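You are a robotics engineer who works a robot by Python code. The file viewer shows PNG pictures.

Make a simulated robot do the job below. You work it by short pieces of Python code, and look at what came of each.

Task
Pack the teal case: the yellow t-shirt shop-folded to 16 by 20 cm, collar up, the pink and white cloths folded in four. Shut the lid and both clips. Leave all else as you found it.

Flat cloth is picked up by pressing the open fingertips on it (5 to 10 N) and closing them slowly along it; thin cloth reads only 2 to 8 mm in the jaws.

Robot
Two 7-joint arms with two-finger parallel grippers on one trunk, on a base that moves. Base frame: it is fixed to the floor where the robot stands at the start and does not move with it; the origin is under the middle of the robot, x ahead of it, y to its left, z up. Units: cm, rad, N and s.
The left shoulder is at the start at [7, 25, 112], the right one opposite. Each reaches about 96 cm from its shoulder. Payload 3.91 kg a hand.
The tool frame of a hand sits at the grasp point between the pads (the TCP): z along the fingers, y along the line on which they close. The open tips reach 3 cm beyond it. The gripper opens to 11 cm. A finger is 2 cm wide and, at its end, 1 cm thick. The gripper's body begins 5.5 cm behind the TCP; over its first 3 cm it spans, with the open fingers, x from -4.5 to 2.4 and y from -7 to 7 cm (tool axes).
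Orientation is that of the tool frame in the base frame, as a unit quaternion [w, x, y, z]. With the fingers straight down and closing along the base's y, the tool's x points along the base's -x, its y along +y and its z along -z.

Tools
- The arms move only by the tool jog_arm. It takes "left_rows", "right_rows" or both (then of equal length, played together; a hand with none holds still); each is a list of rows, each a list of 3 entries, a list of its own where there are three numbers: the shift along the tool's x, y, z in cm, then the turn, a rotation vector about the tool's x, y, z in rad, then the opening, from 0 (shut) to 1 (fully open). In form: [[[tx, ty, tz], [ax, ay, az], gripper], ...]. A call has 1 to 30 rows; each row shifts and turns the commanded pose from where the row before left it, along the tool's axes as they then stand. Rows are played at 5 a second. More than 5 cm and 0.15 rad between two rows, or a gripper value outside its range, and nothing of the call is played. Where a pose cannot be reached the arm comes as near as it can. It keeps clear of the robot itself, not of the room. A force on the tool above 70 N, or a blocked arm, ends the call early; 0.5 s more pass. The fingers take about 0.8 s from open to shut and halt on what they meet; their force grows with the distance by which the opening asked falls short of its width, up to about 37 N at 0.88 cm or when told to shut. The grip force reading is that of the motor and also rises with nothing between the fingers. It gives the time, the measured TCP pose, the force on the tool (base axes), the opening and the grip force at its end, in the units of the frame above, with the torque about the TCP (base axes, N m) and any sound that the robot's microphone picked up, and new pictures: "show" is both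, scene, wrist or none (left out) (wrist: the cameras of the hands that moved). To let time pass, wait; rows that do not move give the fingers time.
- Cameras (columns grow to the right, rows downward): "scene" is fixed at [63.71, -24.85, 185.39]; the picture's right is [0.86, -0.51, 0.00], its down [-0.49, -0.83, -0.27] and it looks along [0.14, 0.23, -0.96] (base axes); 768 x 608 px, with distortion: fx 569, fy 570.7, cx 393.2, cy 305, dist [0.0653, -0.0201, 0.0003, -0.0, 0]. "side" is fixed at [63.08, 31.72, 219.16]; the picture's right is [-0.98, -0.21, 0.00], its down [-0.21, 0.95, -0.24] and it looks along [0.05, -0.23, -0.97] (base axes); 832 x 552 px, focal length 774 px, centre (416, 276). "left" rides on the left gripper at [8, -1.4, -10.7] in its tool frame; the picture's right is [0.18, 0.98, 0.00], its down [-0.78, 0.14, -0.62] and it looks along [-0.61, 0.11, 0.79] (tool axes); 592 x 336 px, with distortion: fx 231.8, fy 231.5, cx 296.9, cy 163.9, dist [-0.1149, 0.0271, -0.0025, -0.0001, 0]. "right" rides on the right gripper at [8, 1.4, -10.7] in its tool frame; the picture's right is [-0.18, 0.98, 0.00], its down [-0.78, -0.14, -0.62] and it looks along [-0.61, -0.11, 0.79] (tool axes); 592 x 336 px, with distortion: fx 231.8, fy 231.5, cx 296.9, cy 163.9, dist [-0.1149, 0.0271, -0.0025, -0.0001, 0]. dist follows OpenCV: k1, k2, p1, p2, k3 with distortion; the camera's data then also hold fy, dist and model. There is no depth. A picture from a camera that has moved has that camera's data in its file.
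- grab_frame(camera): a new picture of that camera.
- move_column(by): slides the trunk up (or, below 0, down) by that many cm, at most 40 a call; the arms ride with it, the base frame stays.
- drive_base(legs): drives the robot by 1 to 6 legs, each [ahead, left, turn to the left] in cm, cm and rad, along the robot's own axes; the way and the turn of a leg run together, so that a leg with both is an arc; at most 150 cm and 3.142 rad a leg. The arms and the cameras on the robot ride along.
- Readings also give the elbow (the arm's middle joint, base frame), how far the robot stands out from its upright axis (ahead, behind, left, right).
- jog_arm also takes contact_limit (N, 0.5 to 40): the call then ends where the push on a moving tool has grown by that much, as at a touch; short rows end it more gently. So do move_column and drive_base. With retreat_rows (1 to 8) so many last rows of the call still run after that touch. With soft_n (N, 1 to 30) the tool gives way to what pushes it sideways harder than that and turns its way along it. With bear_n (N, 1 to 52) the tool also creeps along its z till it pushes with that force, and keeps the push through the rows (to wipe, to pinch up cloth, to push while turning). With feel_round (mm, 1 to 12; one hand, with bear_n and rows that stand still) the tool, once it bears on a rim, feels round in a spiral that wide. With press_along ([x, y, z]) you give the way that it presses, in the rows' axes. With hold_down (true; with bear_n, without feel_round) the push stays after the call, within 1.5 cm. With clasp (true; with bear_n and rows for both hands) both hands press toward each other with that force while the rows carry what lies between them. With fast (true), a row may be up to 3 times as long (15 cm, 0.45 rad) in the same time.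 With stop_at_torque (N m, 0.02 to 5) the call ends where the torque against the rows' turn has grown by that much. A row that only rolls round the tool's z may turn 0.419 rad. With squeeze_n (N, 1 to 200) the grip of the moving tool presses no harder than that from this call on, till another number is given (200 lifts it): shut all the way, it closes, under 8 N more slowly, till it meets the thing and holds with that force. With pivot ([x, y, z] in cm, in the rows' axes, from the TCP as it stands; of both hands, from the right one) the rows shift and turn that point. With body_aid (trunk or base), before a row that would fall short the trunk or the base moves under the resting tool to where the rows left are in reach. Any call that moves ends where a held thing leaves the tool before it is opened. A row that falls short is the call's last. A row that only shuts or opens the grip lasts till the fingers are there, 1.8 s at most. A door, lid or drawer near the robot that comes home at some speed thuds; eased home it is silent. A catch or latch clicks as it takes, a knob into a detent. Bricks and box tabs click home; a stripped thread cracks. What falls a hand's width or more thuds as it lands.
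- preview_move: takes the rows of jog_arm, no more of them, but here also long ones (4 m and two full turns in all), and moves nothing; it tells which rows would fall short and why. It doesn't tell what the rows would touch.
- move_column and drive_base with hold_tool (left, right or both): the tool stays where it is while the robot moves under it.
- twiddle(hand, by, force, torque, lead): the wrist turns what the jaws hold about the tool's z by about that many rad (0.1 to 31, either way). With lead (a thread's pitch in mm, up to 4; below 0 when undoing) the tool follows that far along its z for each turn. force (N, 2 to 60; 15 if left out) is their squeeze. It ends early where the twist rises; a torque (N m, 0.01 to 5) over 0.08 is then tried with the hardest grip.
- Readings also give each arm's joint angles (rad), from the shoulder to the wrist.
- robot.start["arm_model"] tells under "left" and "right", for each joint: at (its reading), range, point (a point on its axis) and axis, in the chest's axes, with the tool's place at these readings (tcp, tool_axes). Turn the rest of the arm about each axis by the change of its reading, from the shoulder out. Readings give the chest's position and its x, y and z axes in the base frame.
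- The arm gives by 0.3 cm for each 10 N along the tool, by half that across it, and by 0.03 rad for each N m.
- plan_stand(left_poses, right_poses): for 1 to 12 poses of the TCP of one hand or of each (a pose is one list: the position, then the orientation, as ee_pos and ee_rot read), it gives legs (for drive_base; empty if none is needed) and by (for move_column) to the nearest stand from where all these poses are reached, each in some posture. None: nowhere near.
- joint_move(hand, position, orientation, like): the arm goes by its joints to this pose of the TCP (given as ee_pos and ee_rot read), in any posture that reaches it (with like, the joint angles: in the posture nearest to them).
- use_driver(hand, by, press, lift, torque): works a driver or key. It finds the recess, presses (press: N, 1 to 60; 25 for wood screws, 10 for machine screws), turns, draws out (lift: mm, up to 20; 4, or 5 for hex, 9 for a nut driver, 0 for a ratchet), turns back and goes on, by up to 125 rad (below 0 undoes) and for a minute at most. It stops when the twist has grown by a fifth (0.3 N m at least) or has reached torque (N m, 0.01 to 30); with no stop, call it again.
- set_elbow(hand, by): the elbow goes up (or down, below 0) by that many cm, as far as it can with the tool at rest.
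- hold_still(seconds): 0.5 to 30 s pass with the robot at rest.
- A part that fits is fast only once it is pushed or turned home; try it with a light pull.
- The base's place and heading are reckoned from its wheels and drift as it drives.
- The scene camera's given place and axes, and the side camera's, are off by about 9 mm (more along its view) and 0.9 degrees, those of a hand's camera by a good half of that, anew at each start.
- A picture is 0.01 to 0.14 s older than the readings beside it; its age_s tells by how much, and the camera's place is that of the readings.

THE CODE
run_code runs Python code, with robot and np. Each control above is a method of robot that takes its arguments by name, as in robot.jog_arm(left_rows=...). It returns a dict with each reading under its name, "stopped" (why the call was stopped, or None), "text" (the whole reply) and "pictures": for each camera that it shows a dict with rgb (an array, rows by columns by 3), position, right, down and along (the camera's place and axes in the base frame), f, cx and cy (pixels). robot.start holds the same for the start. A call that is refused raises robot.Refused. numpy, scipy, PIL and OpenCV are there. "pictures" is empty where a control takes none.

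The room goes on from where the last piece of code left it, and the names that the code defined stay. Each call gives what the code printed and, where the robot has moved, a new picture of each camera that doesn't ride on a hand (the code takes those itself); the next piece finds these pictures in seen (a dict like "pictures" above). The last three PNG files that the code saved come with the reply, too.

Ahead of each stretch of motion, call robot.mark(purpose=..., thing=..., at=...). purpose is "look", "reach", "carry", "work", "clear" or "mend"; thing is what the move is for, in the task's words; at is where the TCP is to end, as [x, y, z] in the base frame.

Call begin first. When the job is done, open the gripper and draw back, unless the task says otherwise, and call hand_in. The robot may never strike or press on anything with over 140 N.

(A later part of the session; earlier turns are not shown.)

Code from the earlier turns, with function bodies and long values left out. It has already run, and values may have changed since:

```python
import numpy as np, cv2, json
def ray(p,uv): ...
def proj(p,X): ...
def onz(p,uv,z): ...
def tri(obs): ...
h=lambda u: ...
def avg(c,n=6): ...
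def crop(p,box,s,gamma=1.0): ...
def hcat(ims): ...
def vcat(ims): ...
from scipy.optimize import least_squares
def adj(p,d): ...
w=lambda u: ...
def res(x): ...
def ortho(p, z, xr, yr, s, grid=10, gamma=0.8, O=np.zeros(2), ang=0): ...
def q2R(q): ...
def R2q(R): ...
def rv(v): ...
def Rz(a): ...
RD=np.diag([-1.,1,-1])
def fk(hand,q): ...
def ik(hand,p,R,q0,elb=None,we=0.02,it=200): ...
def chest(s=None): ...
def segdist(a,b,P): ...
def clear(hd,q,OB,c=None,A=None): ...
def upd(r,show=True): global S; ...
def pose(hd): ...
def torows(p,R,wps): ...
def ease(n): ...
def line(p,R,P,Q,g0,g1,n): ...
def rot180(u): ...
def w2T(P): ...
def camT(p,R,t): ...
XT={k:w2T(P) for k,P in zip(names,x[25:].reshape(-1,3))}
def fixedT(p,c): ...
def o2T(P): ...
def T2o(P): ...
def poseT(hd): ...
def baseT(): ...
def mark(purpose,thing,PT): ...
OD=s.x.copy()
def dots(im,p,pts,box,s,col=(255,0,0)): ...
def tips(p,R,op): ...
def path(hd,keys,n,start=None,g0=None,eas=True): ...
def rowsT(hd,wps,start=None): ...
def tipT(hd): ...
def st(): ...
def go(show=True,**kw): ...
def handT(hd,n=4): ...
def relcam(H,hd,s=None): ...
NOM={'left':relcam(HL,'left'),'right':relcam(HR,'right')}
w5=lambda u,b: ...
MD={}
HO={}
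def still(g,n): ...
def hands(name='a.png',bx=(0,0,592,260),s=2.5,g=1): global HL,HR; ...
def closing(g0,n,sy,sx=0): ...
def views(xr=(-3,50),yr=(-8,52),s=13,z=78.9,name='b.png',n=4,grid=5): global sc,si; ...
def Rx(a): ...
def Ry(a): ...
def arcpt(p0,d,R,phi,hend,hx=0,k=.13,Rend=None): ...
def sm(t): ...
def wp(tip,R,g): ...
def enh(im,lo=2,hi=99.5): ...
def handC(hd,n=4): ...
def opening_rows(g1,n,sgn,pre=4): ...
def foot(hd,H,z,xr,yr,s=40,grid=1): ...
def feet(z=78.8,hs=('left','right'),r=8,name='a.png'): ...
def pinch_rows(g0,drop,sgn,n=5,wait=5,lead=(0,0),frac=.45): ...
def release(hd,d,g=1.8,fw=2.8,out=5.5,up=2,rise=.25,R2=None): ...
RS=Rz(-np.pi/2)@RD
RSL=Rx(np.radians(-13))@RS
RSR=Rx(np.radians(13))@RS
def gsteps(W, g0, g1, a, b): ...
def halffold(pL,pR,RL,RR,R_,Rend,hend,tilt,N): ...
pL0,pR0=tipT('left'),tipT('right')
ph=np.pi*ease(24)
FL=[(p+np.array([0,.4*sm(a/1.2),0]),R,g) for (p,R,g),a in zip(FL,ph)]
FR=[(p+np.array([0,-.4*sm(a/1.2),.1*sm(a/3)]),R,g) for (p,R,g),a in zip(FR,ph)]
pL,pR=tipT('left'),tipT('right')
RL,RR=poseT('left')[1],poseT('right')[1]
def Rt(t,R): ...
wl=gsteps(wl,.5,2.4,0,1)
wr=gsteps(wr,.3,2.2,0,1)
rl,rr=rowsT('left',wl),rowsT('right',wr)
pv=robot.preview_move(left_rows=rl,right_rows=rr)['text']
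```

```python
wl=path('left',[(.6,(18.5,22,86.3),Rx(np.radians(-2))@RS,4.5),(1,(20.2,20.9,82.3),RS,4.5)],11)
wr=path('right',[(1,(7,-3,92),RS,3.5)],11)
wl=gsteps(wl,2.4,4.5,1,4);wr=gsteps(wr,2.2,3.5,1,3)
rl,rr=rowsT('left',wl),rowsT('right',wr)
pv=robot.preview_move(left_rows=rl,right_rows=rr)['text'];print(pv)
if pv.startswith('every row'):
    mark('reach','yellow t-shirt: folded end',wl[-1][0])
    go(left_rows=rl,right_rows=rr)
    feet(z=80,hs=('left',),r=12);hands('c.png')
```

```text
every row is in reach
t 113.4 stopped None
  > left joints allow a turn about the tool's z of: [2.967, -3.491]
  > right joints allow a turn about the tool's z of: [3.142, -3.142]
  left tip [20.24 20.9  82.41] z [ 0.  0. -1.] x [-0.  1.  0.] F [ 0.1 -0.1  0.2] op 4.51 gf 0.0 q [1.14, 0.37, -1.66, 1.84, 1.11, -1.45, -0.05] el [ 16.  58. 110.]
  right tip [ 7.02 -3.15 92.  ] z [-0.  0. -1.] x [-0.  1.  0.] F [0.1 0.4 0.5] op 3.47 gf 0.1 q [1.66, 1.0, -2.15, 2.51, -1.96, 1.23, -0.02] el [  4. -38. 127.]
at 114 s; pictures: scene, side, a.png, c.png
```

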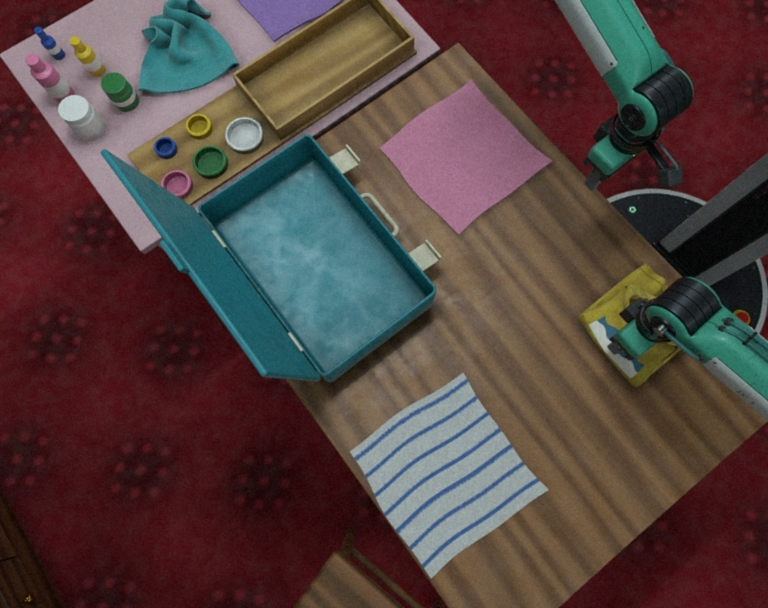

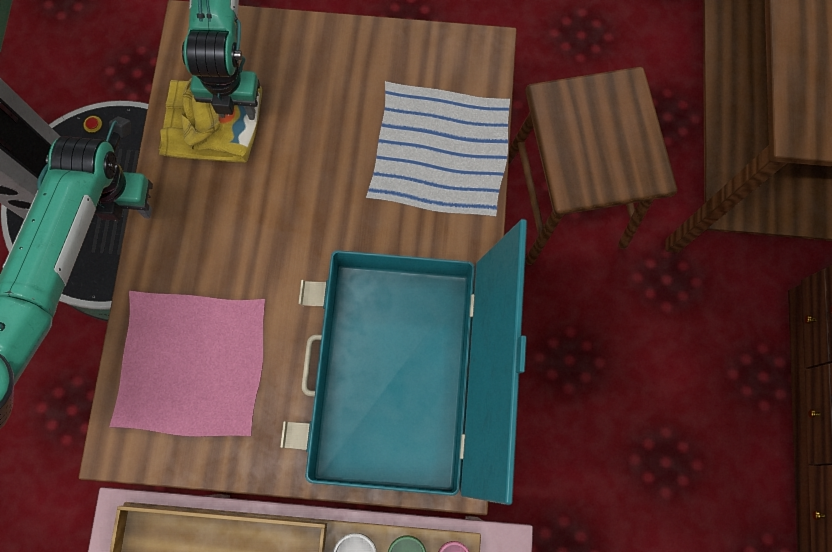

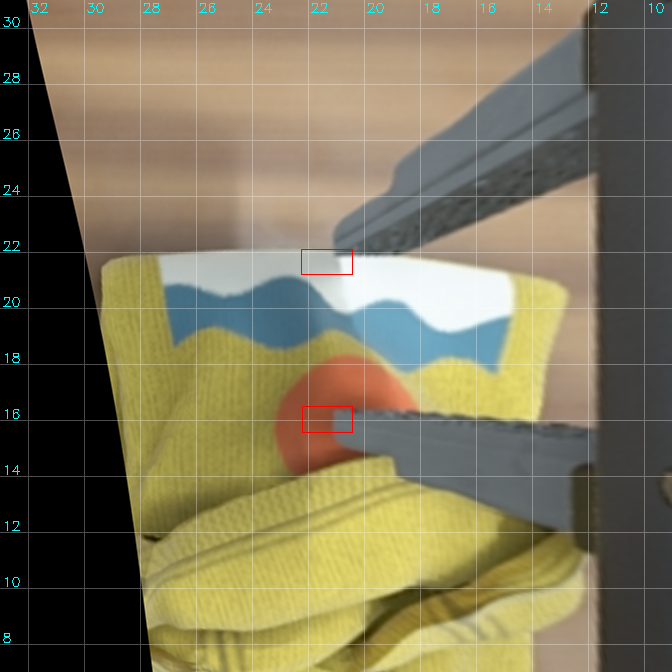

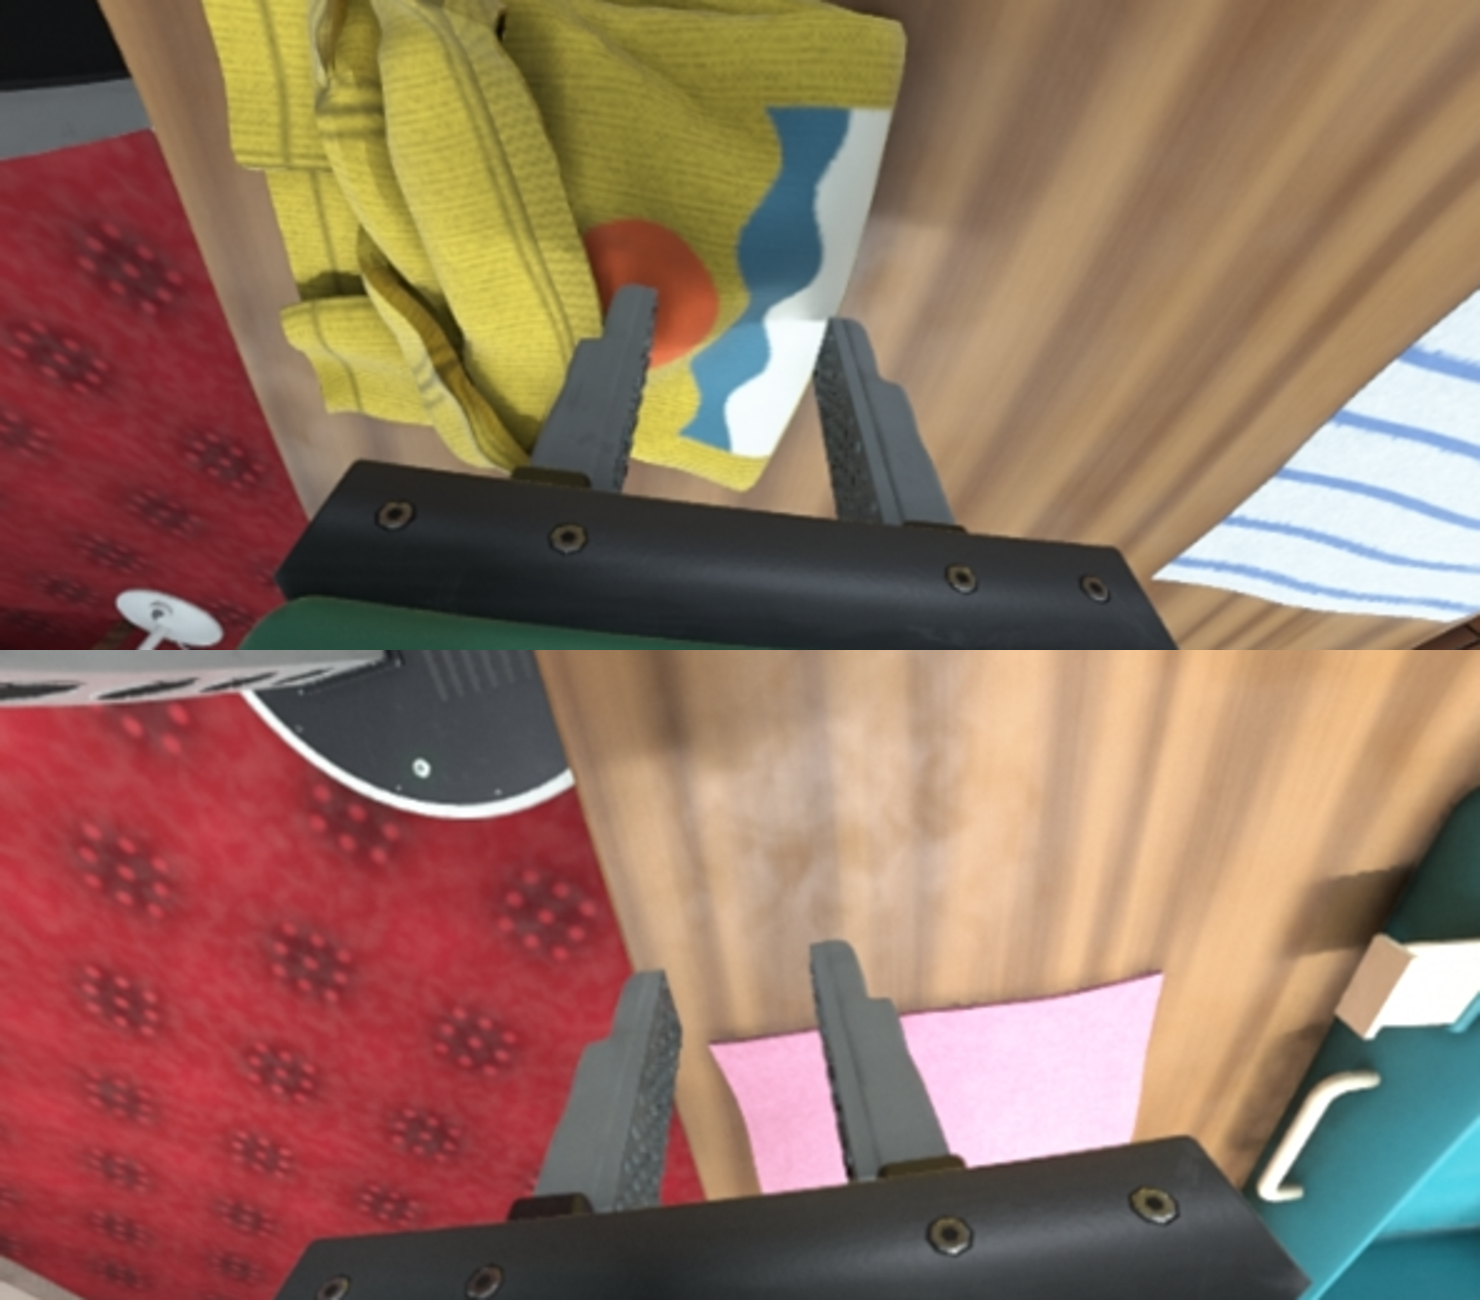

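```python
RG=Ry(np.radians(3))@RS
wl=path('left',[(1,(19.95,20.9,79.9),RG,4.5)],4)
mark('work','yellow t-shirt: pinch the folded end',wl[-1][0])
go(left_rows=rowsT('left',wl),show=False)
go(left_rows=still(4.5,6)+closing(4.5,9,-1.6),bear_n=9)
HL=handT('left');crop(HL,(100,0,480,220),3.6).save('a.png');views(xr=(-5,32),yr=(2,40),s=20)
```

```text
t 114.9 stopped None
  > left joints allow a turn about the tool's z of: [2.967, -3.665]
t 118.5 stopped None
  > left joints allow a turn about the tool's z of: [2.967, -3.665]
  left tip [18.4  20.89 78.96] z [-0.05  0.01 -1.  ] x [-0.    1.    0.01] F [2.8 0.  8.7] op 0.87 gf 15.9 q [1.08, 0.36, -1.68, 1.8, 1.1, -1.43, -0.06] el [ 15.  57. 108.]
  right tip [ 7.01 -3.14 92.  ] z [-0.  0. -1.] x [-0.  1.  0.] F [0.3 0.7 0.4] op 3.47 gf 0.1 q [1.66, 1.0, -2.15, 2.51, -1.96, 1.23, -0.02] el [  4. -38. 127.]
at 121 s; pictures: scene, side, a.png, b.png
```

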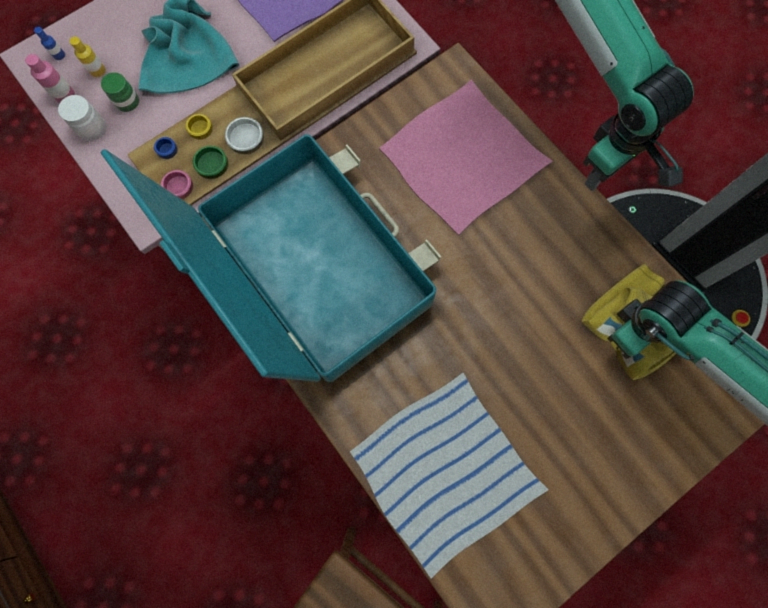

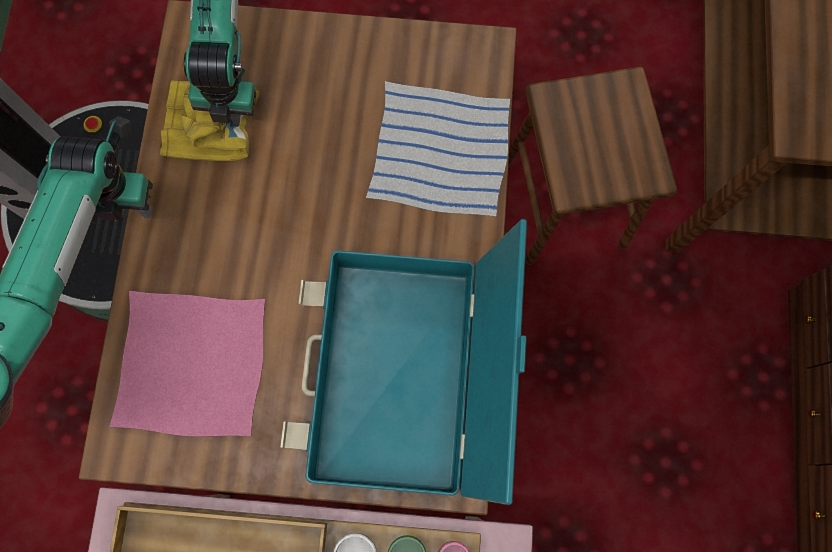

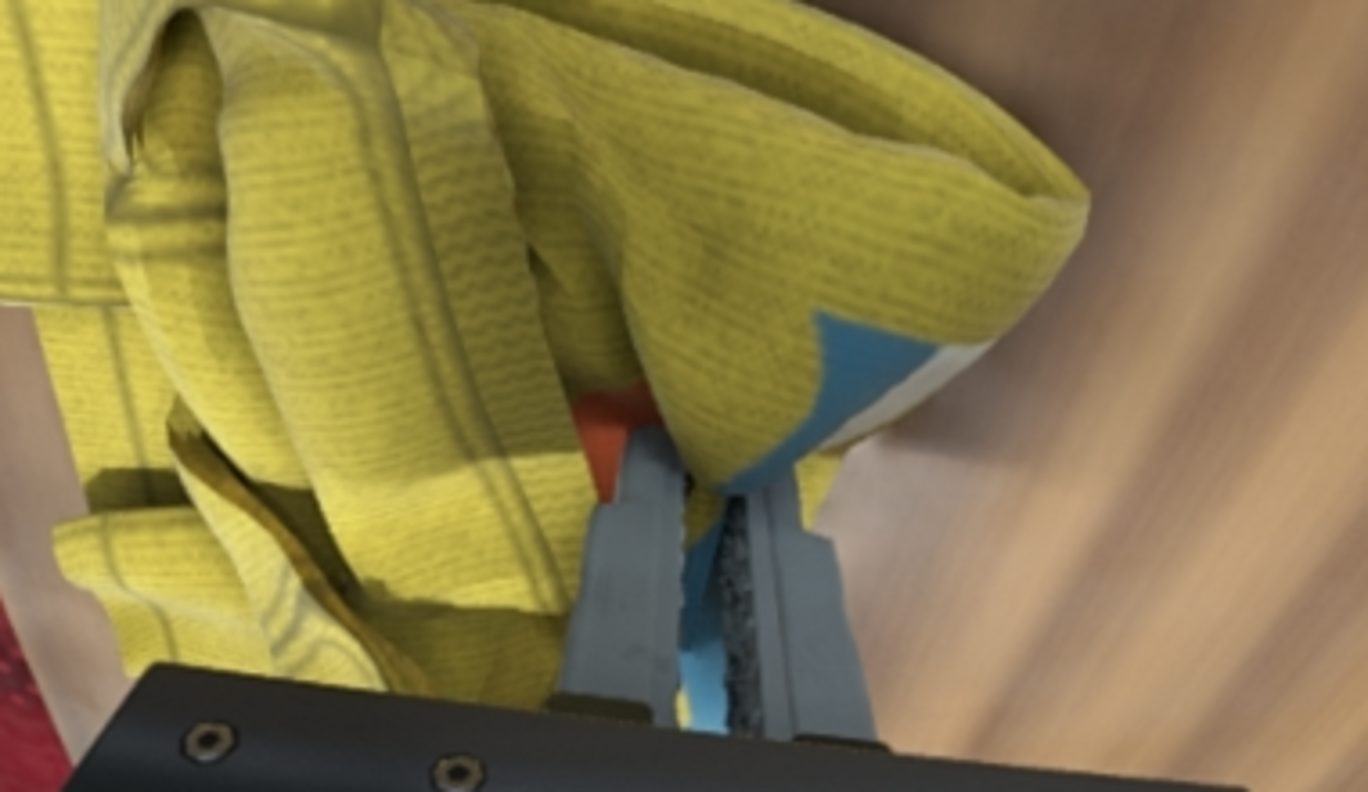

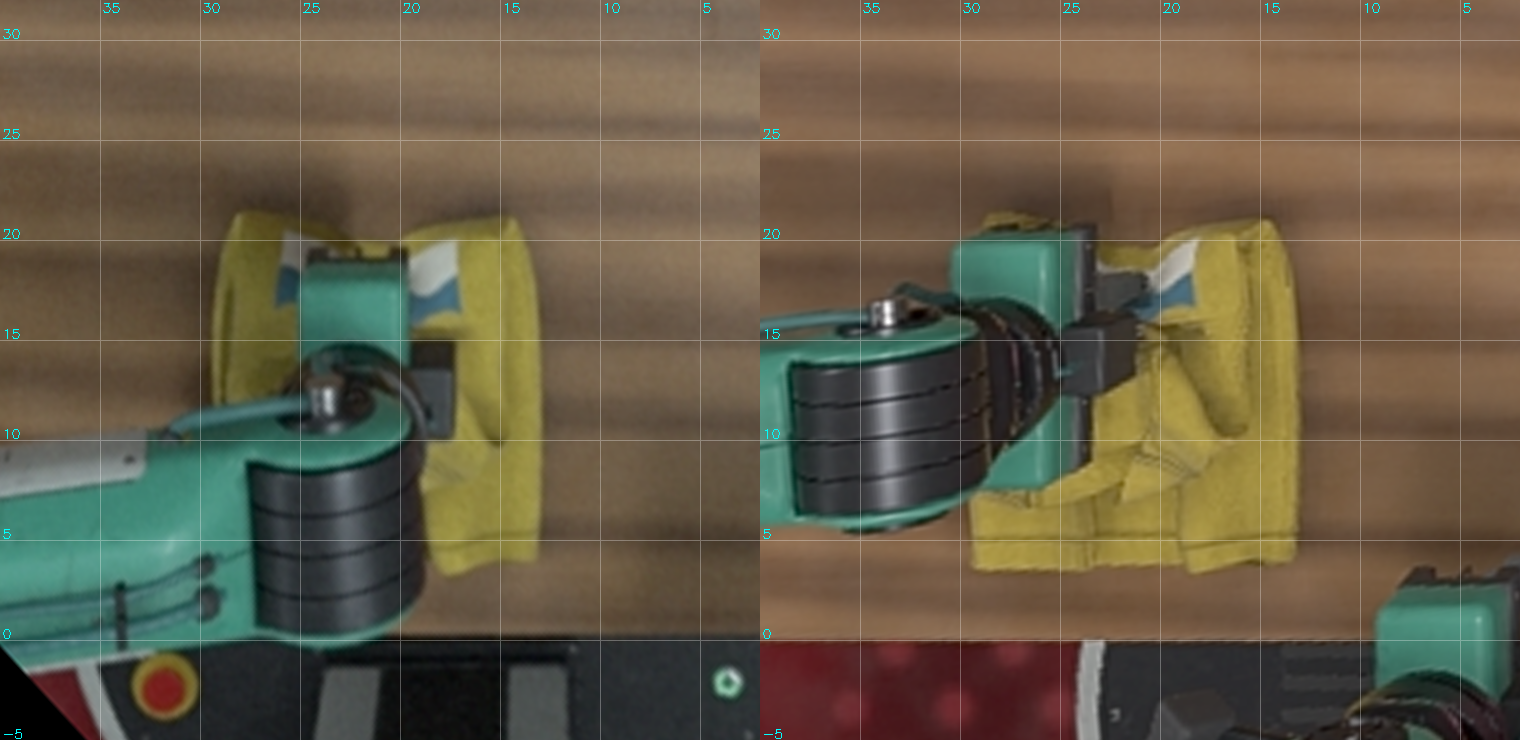

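```python
p=tipT('left')
wl=path('left',[(.35,p+[-1.5,0,8],RS,0),(.7,p+[-1.5,0,20],RS,0),(1,(21,21,110),RS,0)],20)
wl=gsteps(wl,0,0,0,1)
rl=rowsT('left',wl)
pv=robot.preview_move(left_rows=rl)['text'];print(pv)
if pv.startswith('every row'):
    mark('carry','yellow t-shirt',wl[-1][0])
    go(left_rows=rl)
    HL=handT('left');sc=fixedT(avg('scene',6),'scene');si=fixedT(avg('side',6),'side')
    vcat([crop(HL,(100,0,480,220),3.6),hcat([crop(sc,(600,260,768,440),4,.8),crop(si,(120,0,290,180),4,.8)])]).save('a.png')
```

```text
every row is in reach
t 125.8 stopped None
  > left joints allow a turn about the tool's z of: [2.967, -2.967]
  left tip [ 20.92  21.21 109.63] z [-0.01 -0.01 -1.  ] x [ 0.    1.   -0.01] F [-0.   0.2 -0.5] op 0.84 gf 13.5 q [1.54, 0.38, -1.38, 1.98, 1.62, -1.74, 0.03] el [ 20.  58. 125.]
  right tip [ 7.02 -3.14 92.  ] z [-0.  0. -1.] x [-0.  1.  0.] F [ 0.3 -0.2  0. ] op 3.47 gf 0.0 q [1.66, 1.0, -2.15, 2.51, -1.96, 1.23, -0.02] el [  4. -38. 127.]
at 127 s; pictures: scene, side, a.png
```

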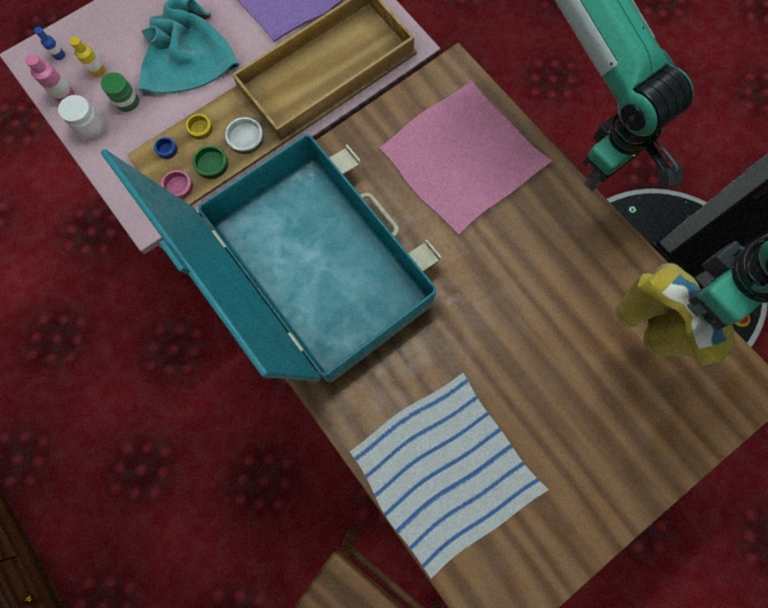

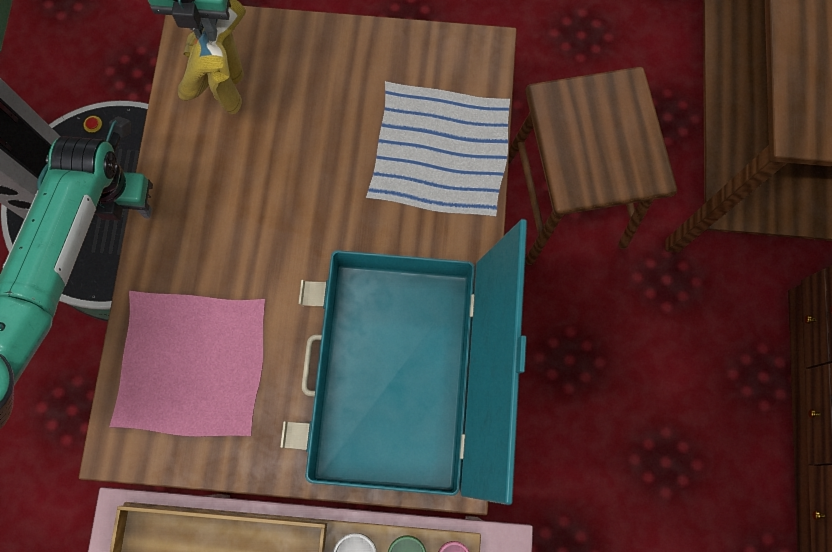

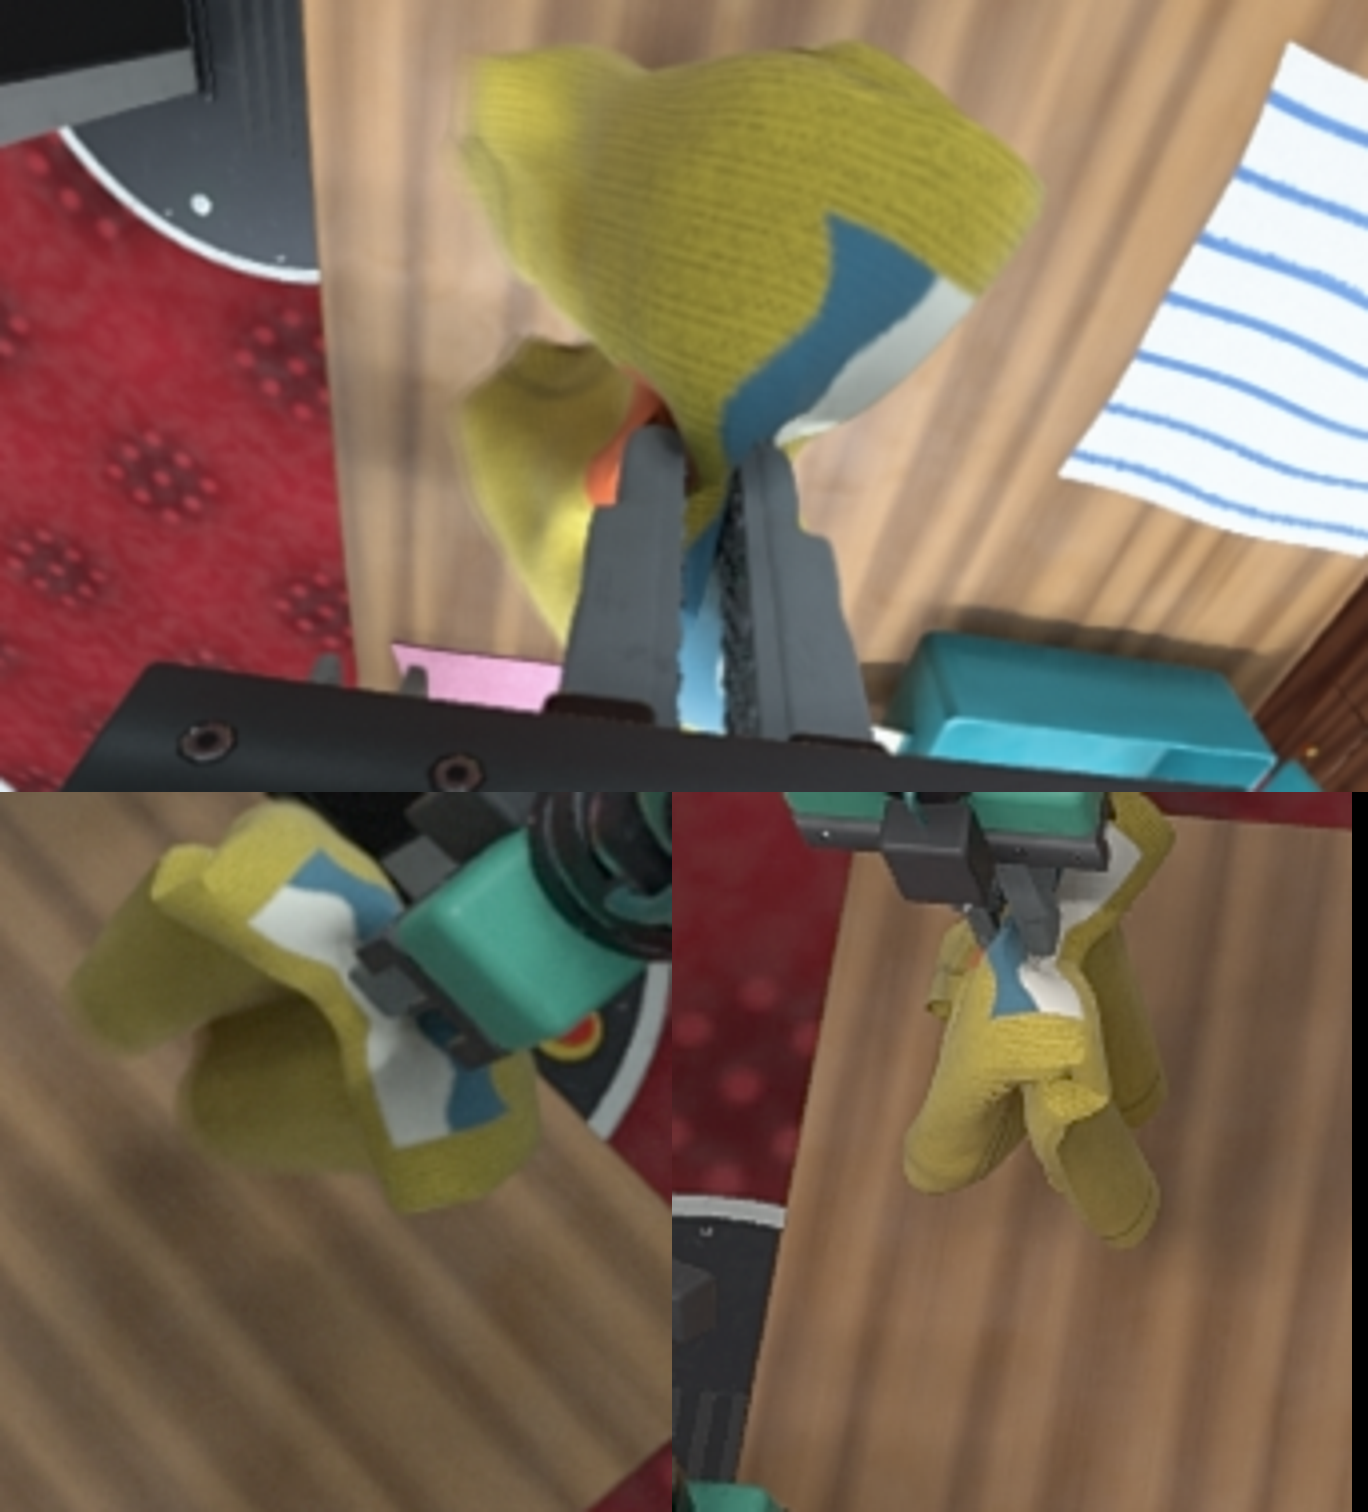

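```python
RX=Rz(np.pi)@RD   # camera on the far side, tool +y toward -Y
wl=path('left',[(.5,(34,19,108),Rz(-np.pi/4)@RS,0),(1,(46,14,105),RX,0)],20);wl=gsteps(wl,0,0,0,1)
rl=rowsT('left',wl)
pv=robot.preview_move(left_rows=rl)['text'];print(pv)
def legto(X,Y,th):
    b,a=baseT();d=np.array([X-b[0],Y-b[1],0]);t=th-a
    v=Rz(-a-t/2)@d*(1 if abs(t)<1e-4 else (t/2)/np.sin(t/2));return [round(float(v[0]),2),round(float(v[1]),2),round(float(t),3)]
if pv.startswith('every row'):
    mark('carry','yellow t-shirt to the teal case',wl[-1][0])
    go(left_rows=rl)
    lg=legto(-14,-13,np.radians(-25));print(lg)
    r=upd(robot.drive_base(legs=[lg],hold_tool='left'),False);print(r['stopped'],baseT());st()
    hands()
```

```text
every row is in reach
t 131.9 stopped None
  > left joints allow a turn about the tool's z of: [0.698, -5.236]
  left tip [ 46.03  14.06 105.04] z [ 0.    0.01 -1.  ] x [1.   0.01 0.  ] F [-0.   0.3 -0.3] op 0.73 gf 10.6 q [1.54, -0.01, -1.45, 0.92, 1.47, -1.65, -2.21] el [ 22.  42. 125.]
  right tip [ 7.02 -3.14 91.99] z [-0.  0. -1.] x [-0.  1.  0.] F [0.3 0.1 0.1] op 3.47 gf 0.1 q [1.67, 1.0, -2.15, 2.51, -1.96, 1.24, -0.01] el [  4. -38. 127.]
[18.56, -30.0, -0.439]
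None (array([-14.35224646, -12.73635136]), np.float64(-0.4209184863922246))
  left tip [ 45.08  16.08 105.07] z [ 0.    0.01 -1.  ] x [1.   0.02 0.  ] F [ 0.   0.1 -0.3] op 0.73 gf 10.2 q [1.4, 1.59, -1.36, 2.06, 1.58, -1.6, -2.23] el [ 20.  44. 126.]
  right tip [  6.03 -46.62  92.02] z [-0.    0.01 -1.  ] x [0.4  0.92 0.01] F [0.2 0.3 0. ] op 3.47 gf 0.0 q [1.66, 1.0, -2.15, 2.51, -1.96, 1.23, -0.02] el [-10. -77. 127.]
at 141 s; pictures: scene, side, a.png
```

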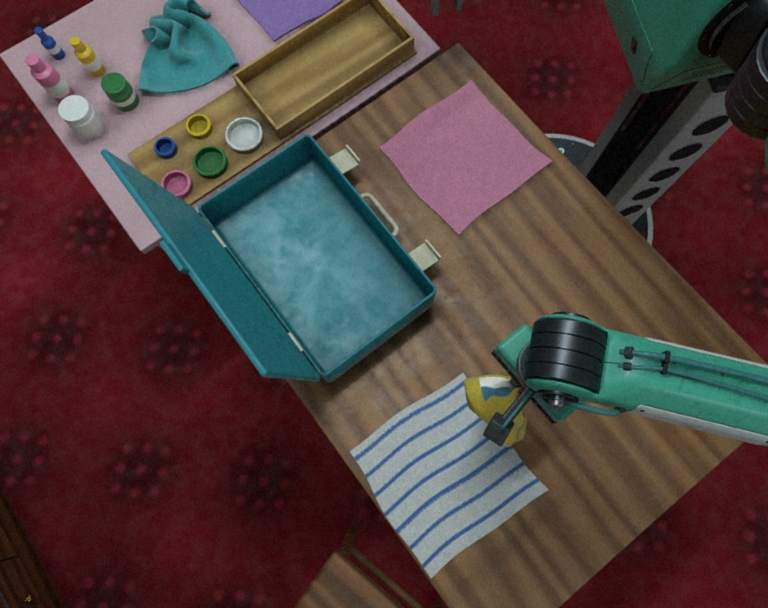

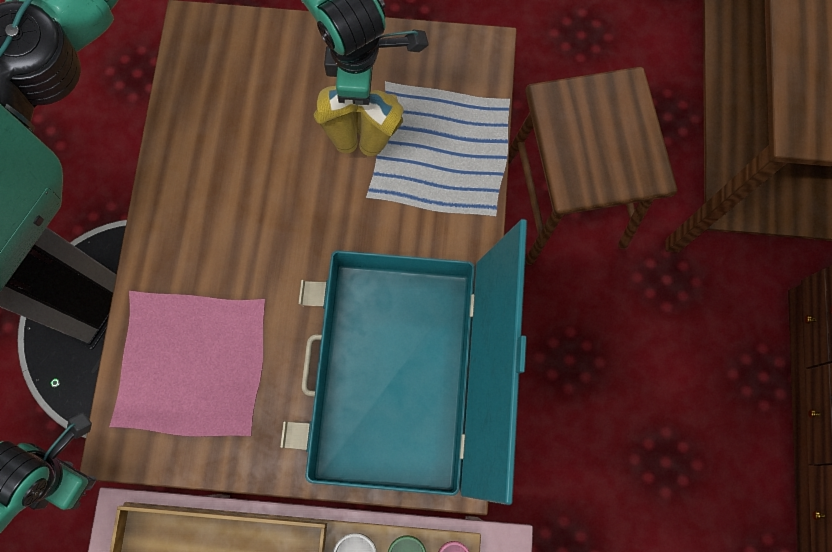

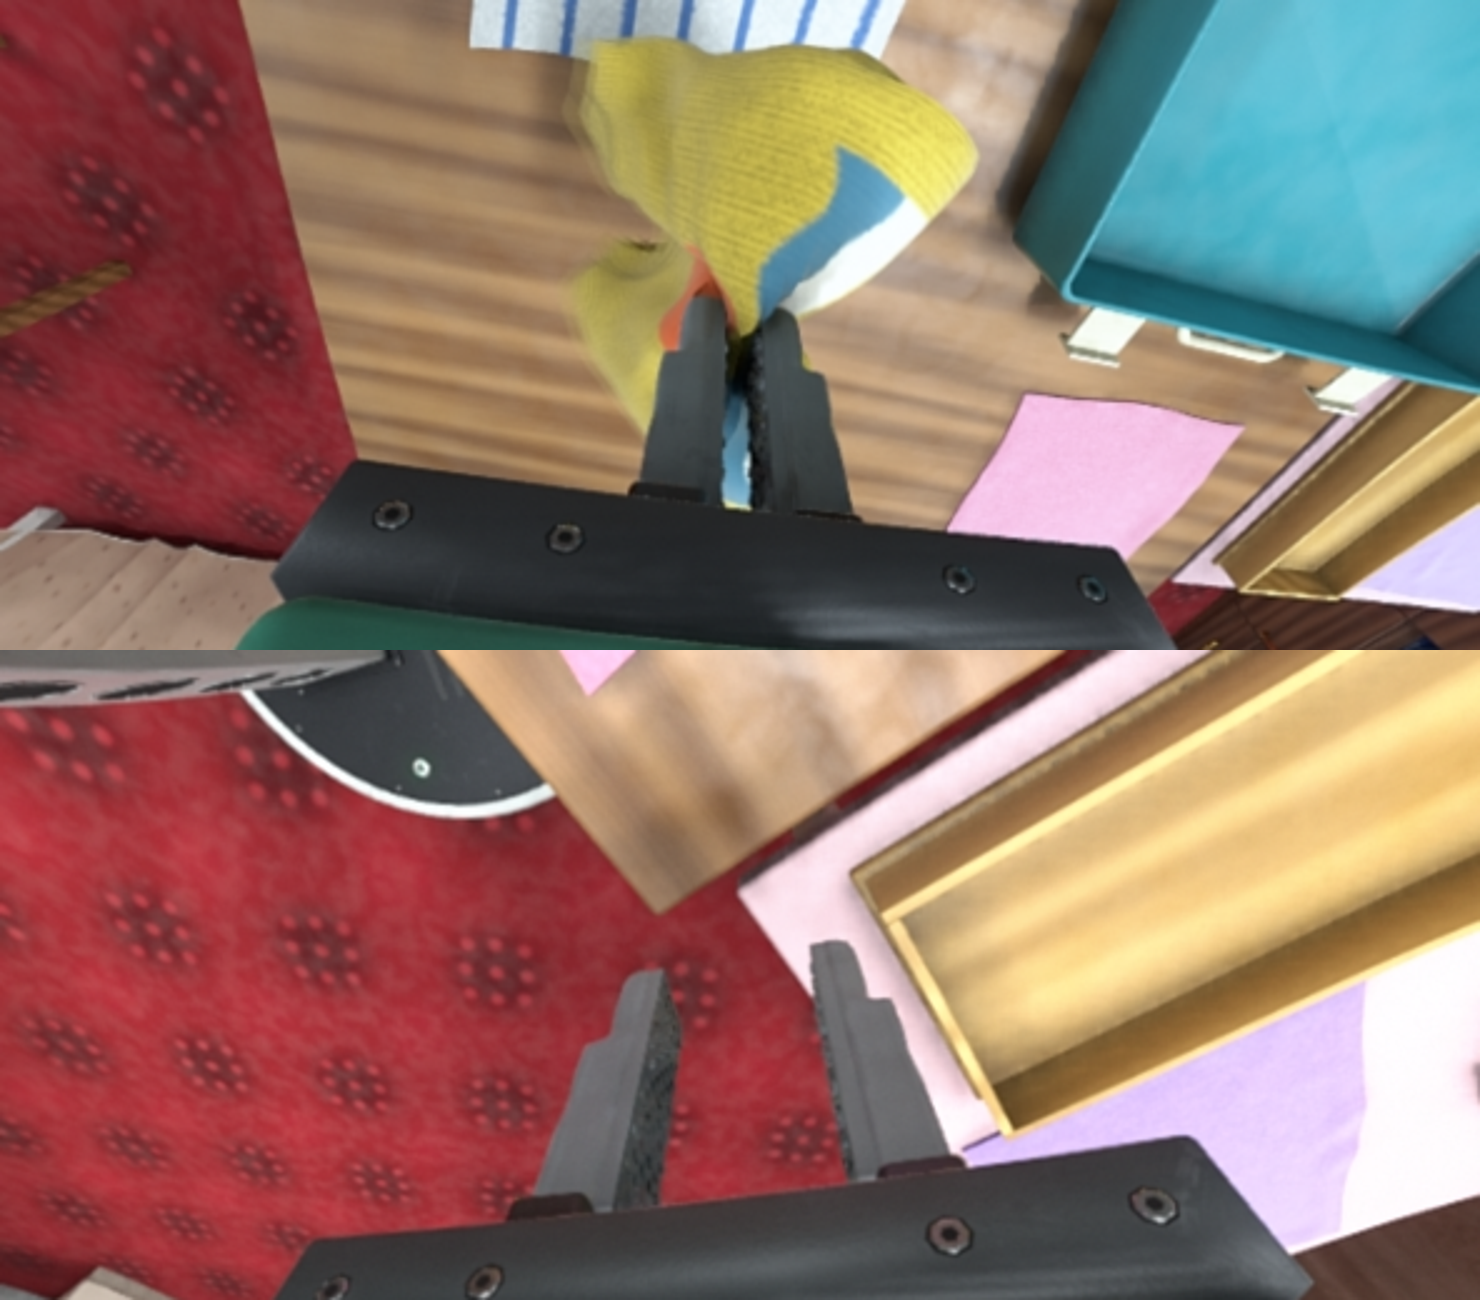

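```python
def relocate(fo,sig=.35):
    global OD
    def f(v):
        r=list(v[3:]/sig)
        for i,hd in enumerate(('left','right')):
            p,R=pose(hd);cm=camT(adj(NOM[hd],MD[hd]),Rz(v[2])@R,Rz(v[2])@p+[v[0],v[1],0]+v[3+3*i:6+3*i]+[0,0,.25])
            for X,u in fo.get(hd,[]): r+=list((proj(cm,X)[0]-u)/1.0)
        return np.array(r)
    s=least_squares(f,np.r_[OD[:3],np.zeros(6)]);print('fit',s.x.round(3),s.fun[6:].round(1))
    OD=s.x[:3].copy();HO['left']=s.x[3:6]+[0,0,.25];HO['right']=s.x[6:9]+[0,0,.25];print(baseT())
relocate({'left':[(XT['white far-right'],w((470,47))),(XT['pink near-right'],w((1024,393))),(XT['pink near-left'],w((1245,427)))],
 'right':[(XT['pink far-left'],w((590,46))),((0.1,-48,78.5),w((659,265))),(w2T((115.3,45.05,78.2)),w((738,238)))]})
st()
sc=fixedT(avg('scene',4),'scene');si=fixedT(avg('side',4),'side')
vcat([hcat([ortho(c,z,(33,70),(-46,2),15,5) for c in(sc,si)]) for z in(87.3,79)]).save('a.png')
```

```text
fit [ 1.34328e+02 -3.64220e+01 -3.39900e+00 -3.22000e-01  1.07000e-01
 -4.00000e-03  3.22000e-01 -1.07000e-01  1.62000e-01] [ 0.1 -0.1 -0.   0.8 -0.5 -0.2 -0.3 -0.6  0.7 -1.1 -0.1  1.8]
(array([-14.93056399, -13.10906445]), np.float64(-0.424716757857055))
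  left tip [ 44.61  15.48 105.07] z [ 0.    0.01 -1.  ] x [1.   0.02 0.  ] F [ 0.   0.1 -0.3] op 0.73 gf 10.2 q [1.4, 1.59, -1.36, 2.06, 1.58, -1.6, -2.23] el [ 19.  43. 126.]
  right tip [  5.32 -47.07  92.02] z [-0.    0.01 -1.  ] x [0.41 0.91 0.01] F [0.2 0.3 0. ] op 3.47 gf 0.0 q [1.66, 1.0, -2.15, 2.51, -1.96, 1.23, -0.02] el [-11. -78. 127.]
at 142 s; pictures: a.png
```

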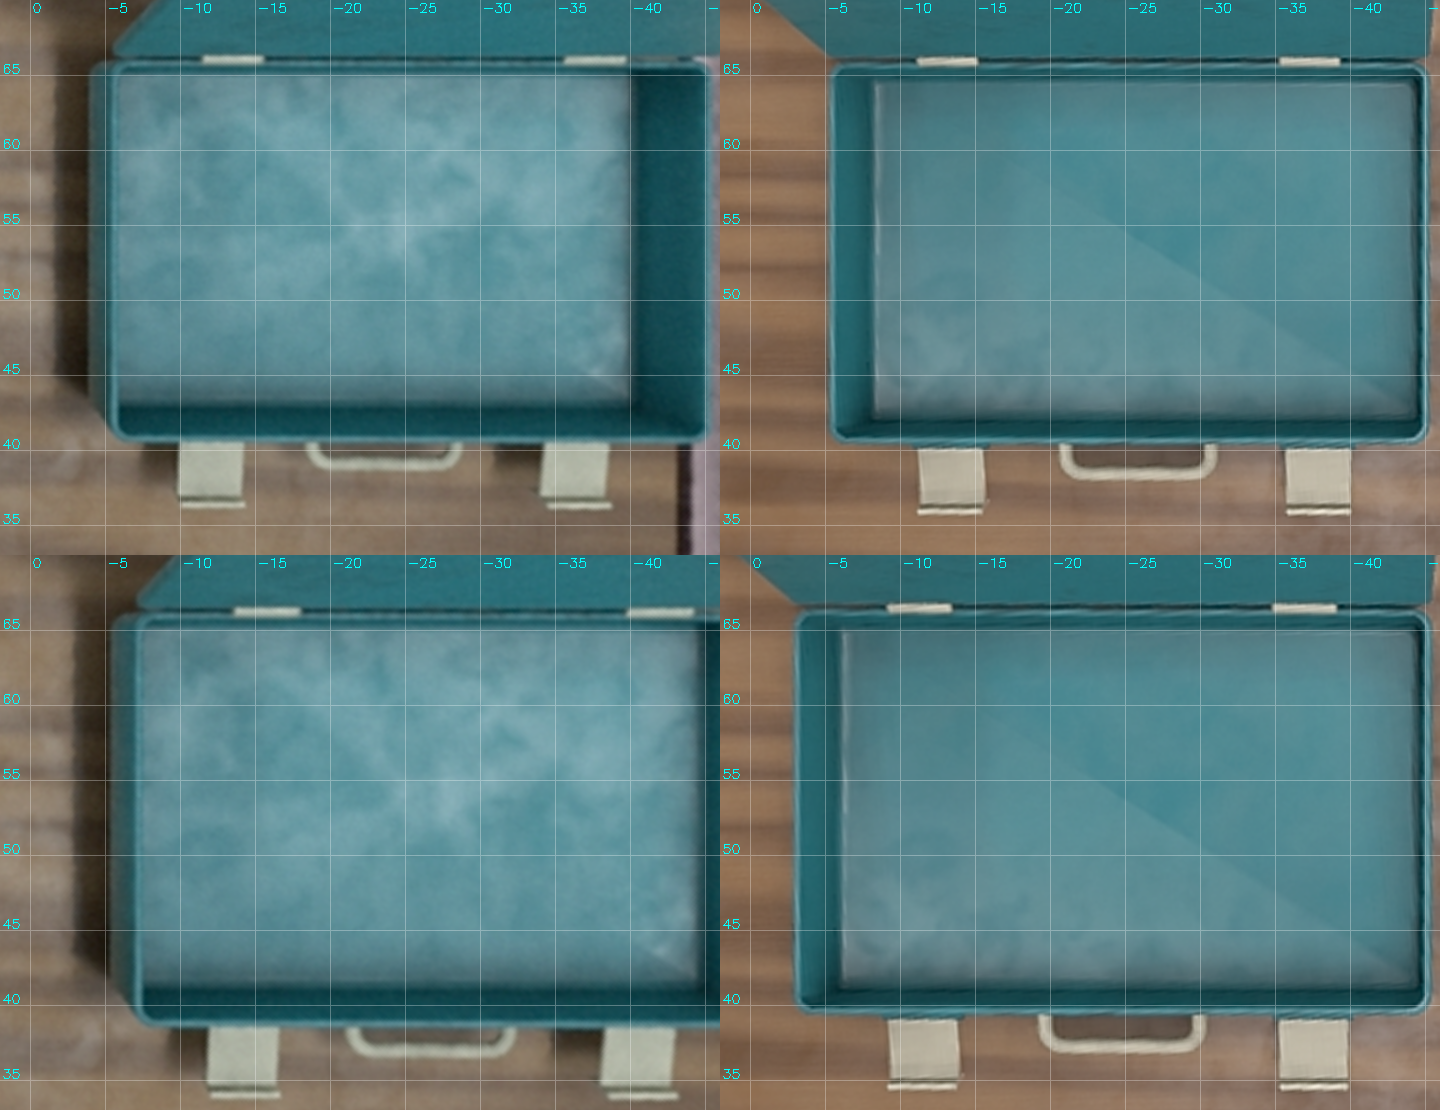

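```python
XS=53.3
WS=path('left',[(.28,(51.5,3,103),RX,0),(.48,(XS,-6,97.5),RX,0),(.63,(XS,-13,94),RX,0),(.76,(XS,-19,88),RX,0)]+[(.87,(XS,-24,83.2),RX,0),(1,(XS,-31,81.2),RX,0)],30);WS=gsteps(WS,0,0,0,1)
rl=rowsT('left',WS)
pv=robot.preview_move(left_rows=torows(*poseT('left'),WS[1::2]+[wp((XS,-39,79.6),RX,0)]))['text'];print(pv)
print([(i,np.round(a+3*b[:,2],1).tolist()) for i,(a,b,c) in enumerate(WS) if i>14])
def zoom(bs=(230,170,480,420),bi=(290,190,520,420),hd='left',name='a.png'):
    global sc,si
    H=handT(hd,2);sc=fixedT(avg('scene',4),'scene');si=fixedT(avg('side',4),'side')
    vcat([crop(H,(0,0,592,230),2.4),hcat([crop(sc,bs,710/(bs[2]-bs[0]),.8),crop(si,bi,710/(bi[2]-bi[0]),.8)])]).save(name)
if pv.startswith('every row'):
    mark('carry','yellow t-shirt into the teal case',(XS,-36,83))
    go(left_rows=rl[:20])
    zoom()
```

```text
every row is in reach
[(15, [53.3, -9.1, 96.1]), (16, [53.3, -11.2, 95.1]), (17, [53.3, -13.3, 93.8]), (18, [53.3, -15.3, 92.0]), (19, [53.3, -17.2, 89.9]), (20, [53.3, -19.0, 88.0]), (21, [53.3, -20.8, 86.1]), (22, [53.3, -22.3, 84.4]), (23, [53.3, -23.9, 83.2]), (24, [53.3, -25.4, 82.6]), (25, [53.3, -26.8, 82.0]), (26, [53.3, -28.1, 81.6]), (27, [53.3, -29.3, 81.4]), (28, [53.3, -30.2, 81.2]), (29, [53.3, -31.0, 81.2])]
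t 146.1 stopped None
  > left joints allow a turn about the tool's z of: [1.047, -5.236]
  left tip [ 53.31 -17.28  89.91] z [ 0.  0. -1.] x [1. 0. 0.] F [ 0.3 -0.1 -0.1] op 0.73 gf 11.0 q [1.26, 0.71, -1.46, 1.54, 1.33, -1.47, -1.89] el [ 39.  17. 116.]
  right tip [  5.29 -47.15  92.  ] z [-0.    0.01 -1.  ] x [0.41 0.91 0.01] F [ 0.2 -0.1  0.4] op 3.47 gf 0.1 q [1.66, 1.0, -2.15, 2.51, -1.96, 1.23, -0.01] el [-11. -78. 127.]
at 147 s; pictures: scene, side, a.png
```

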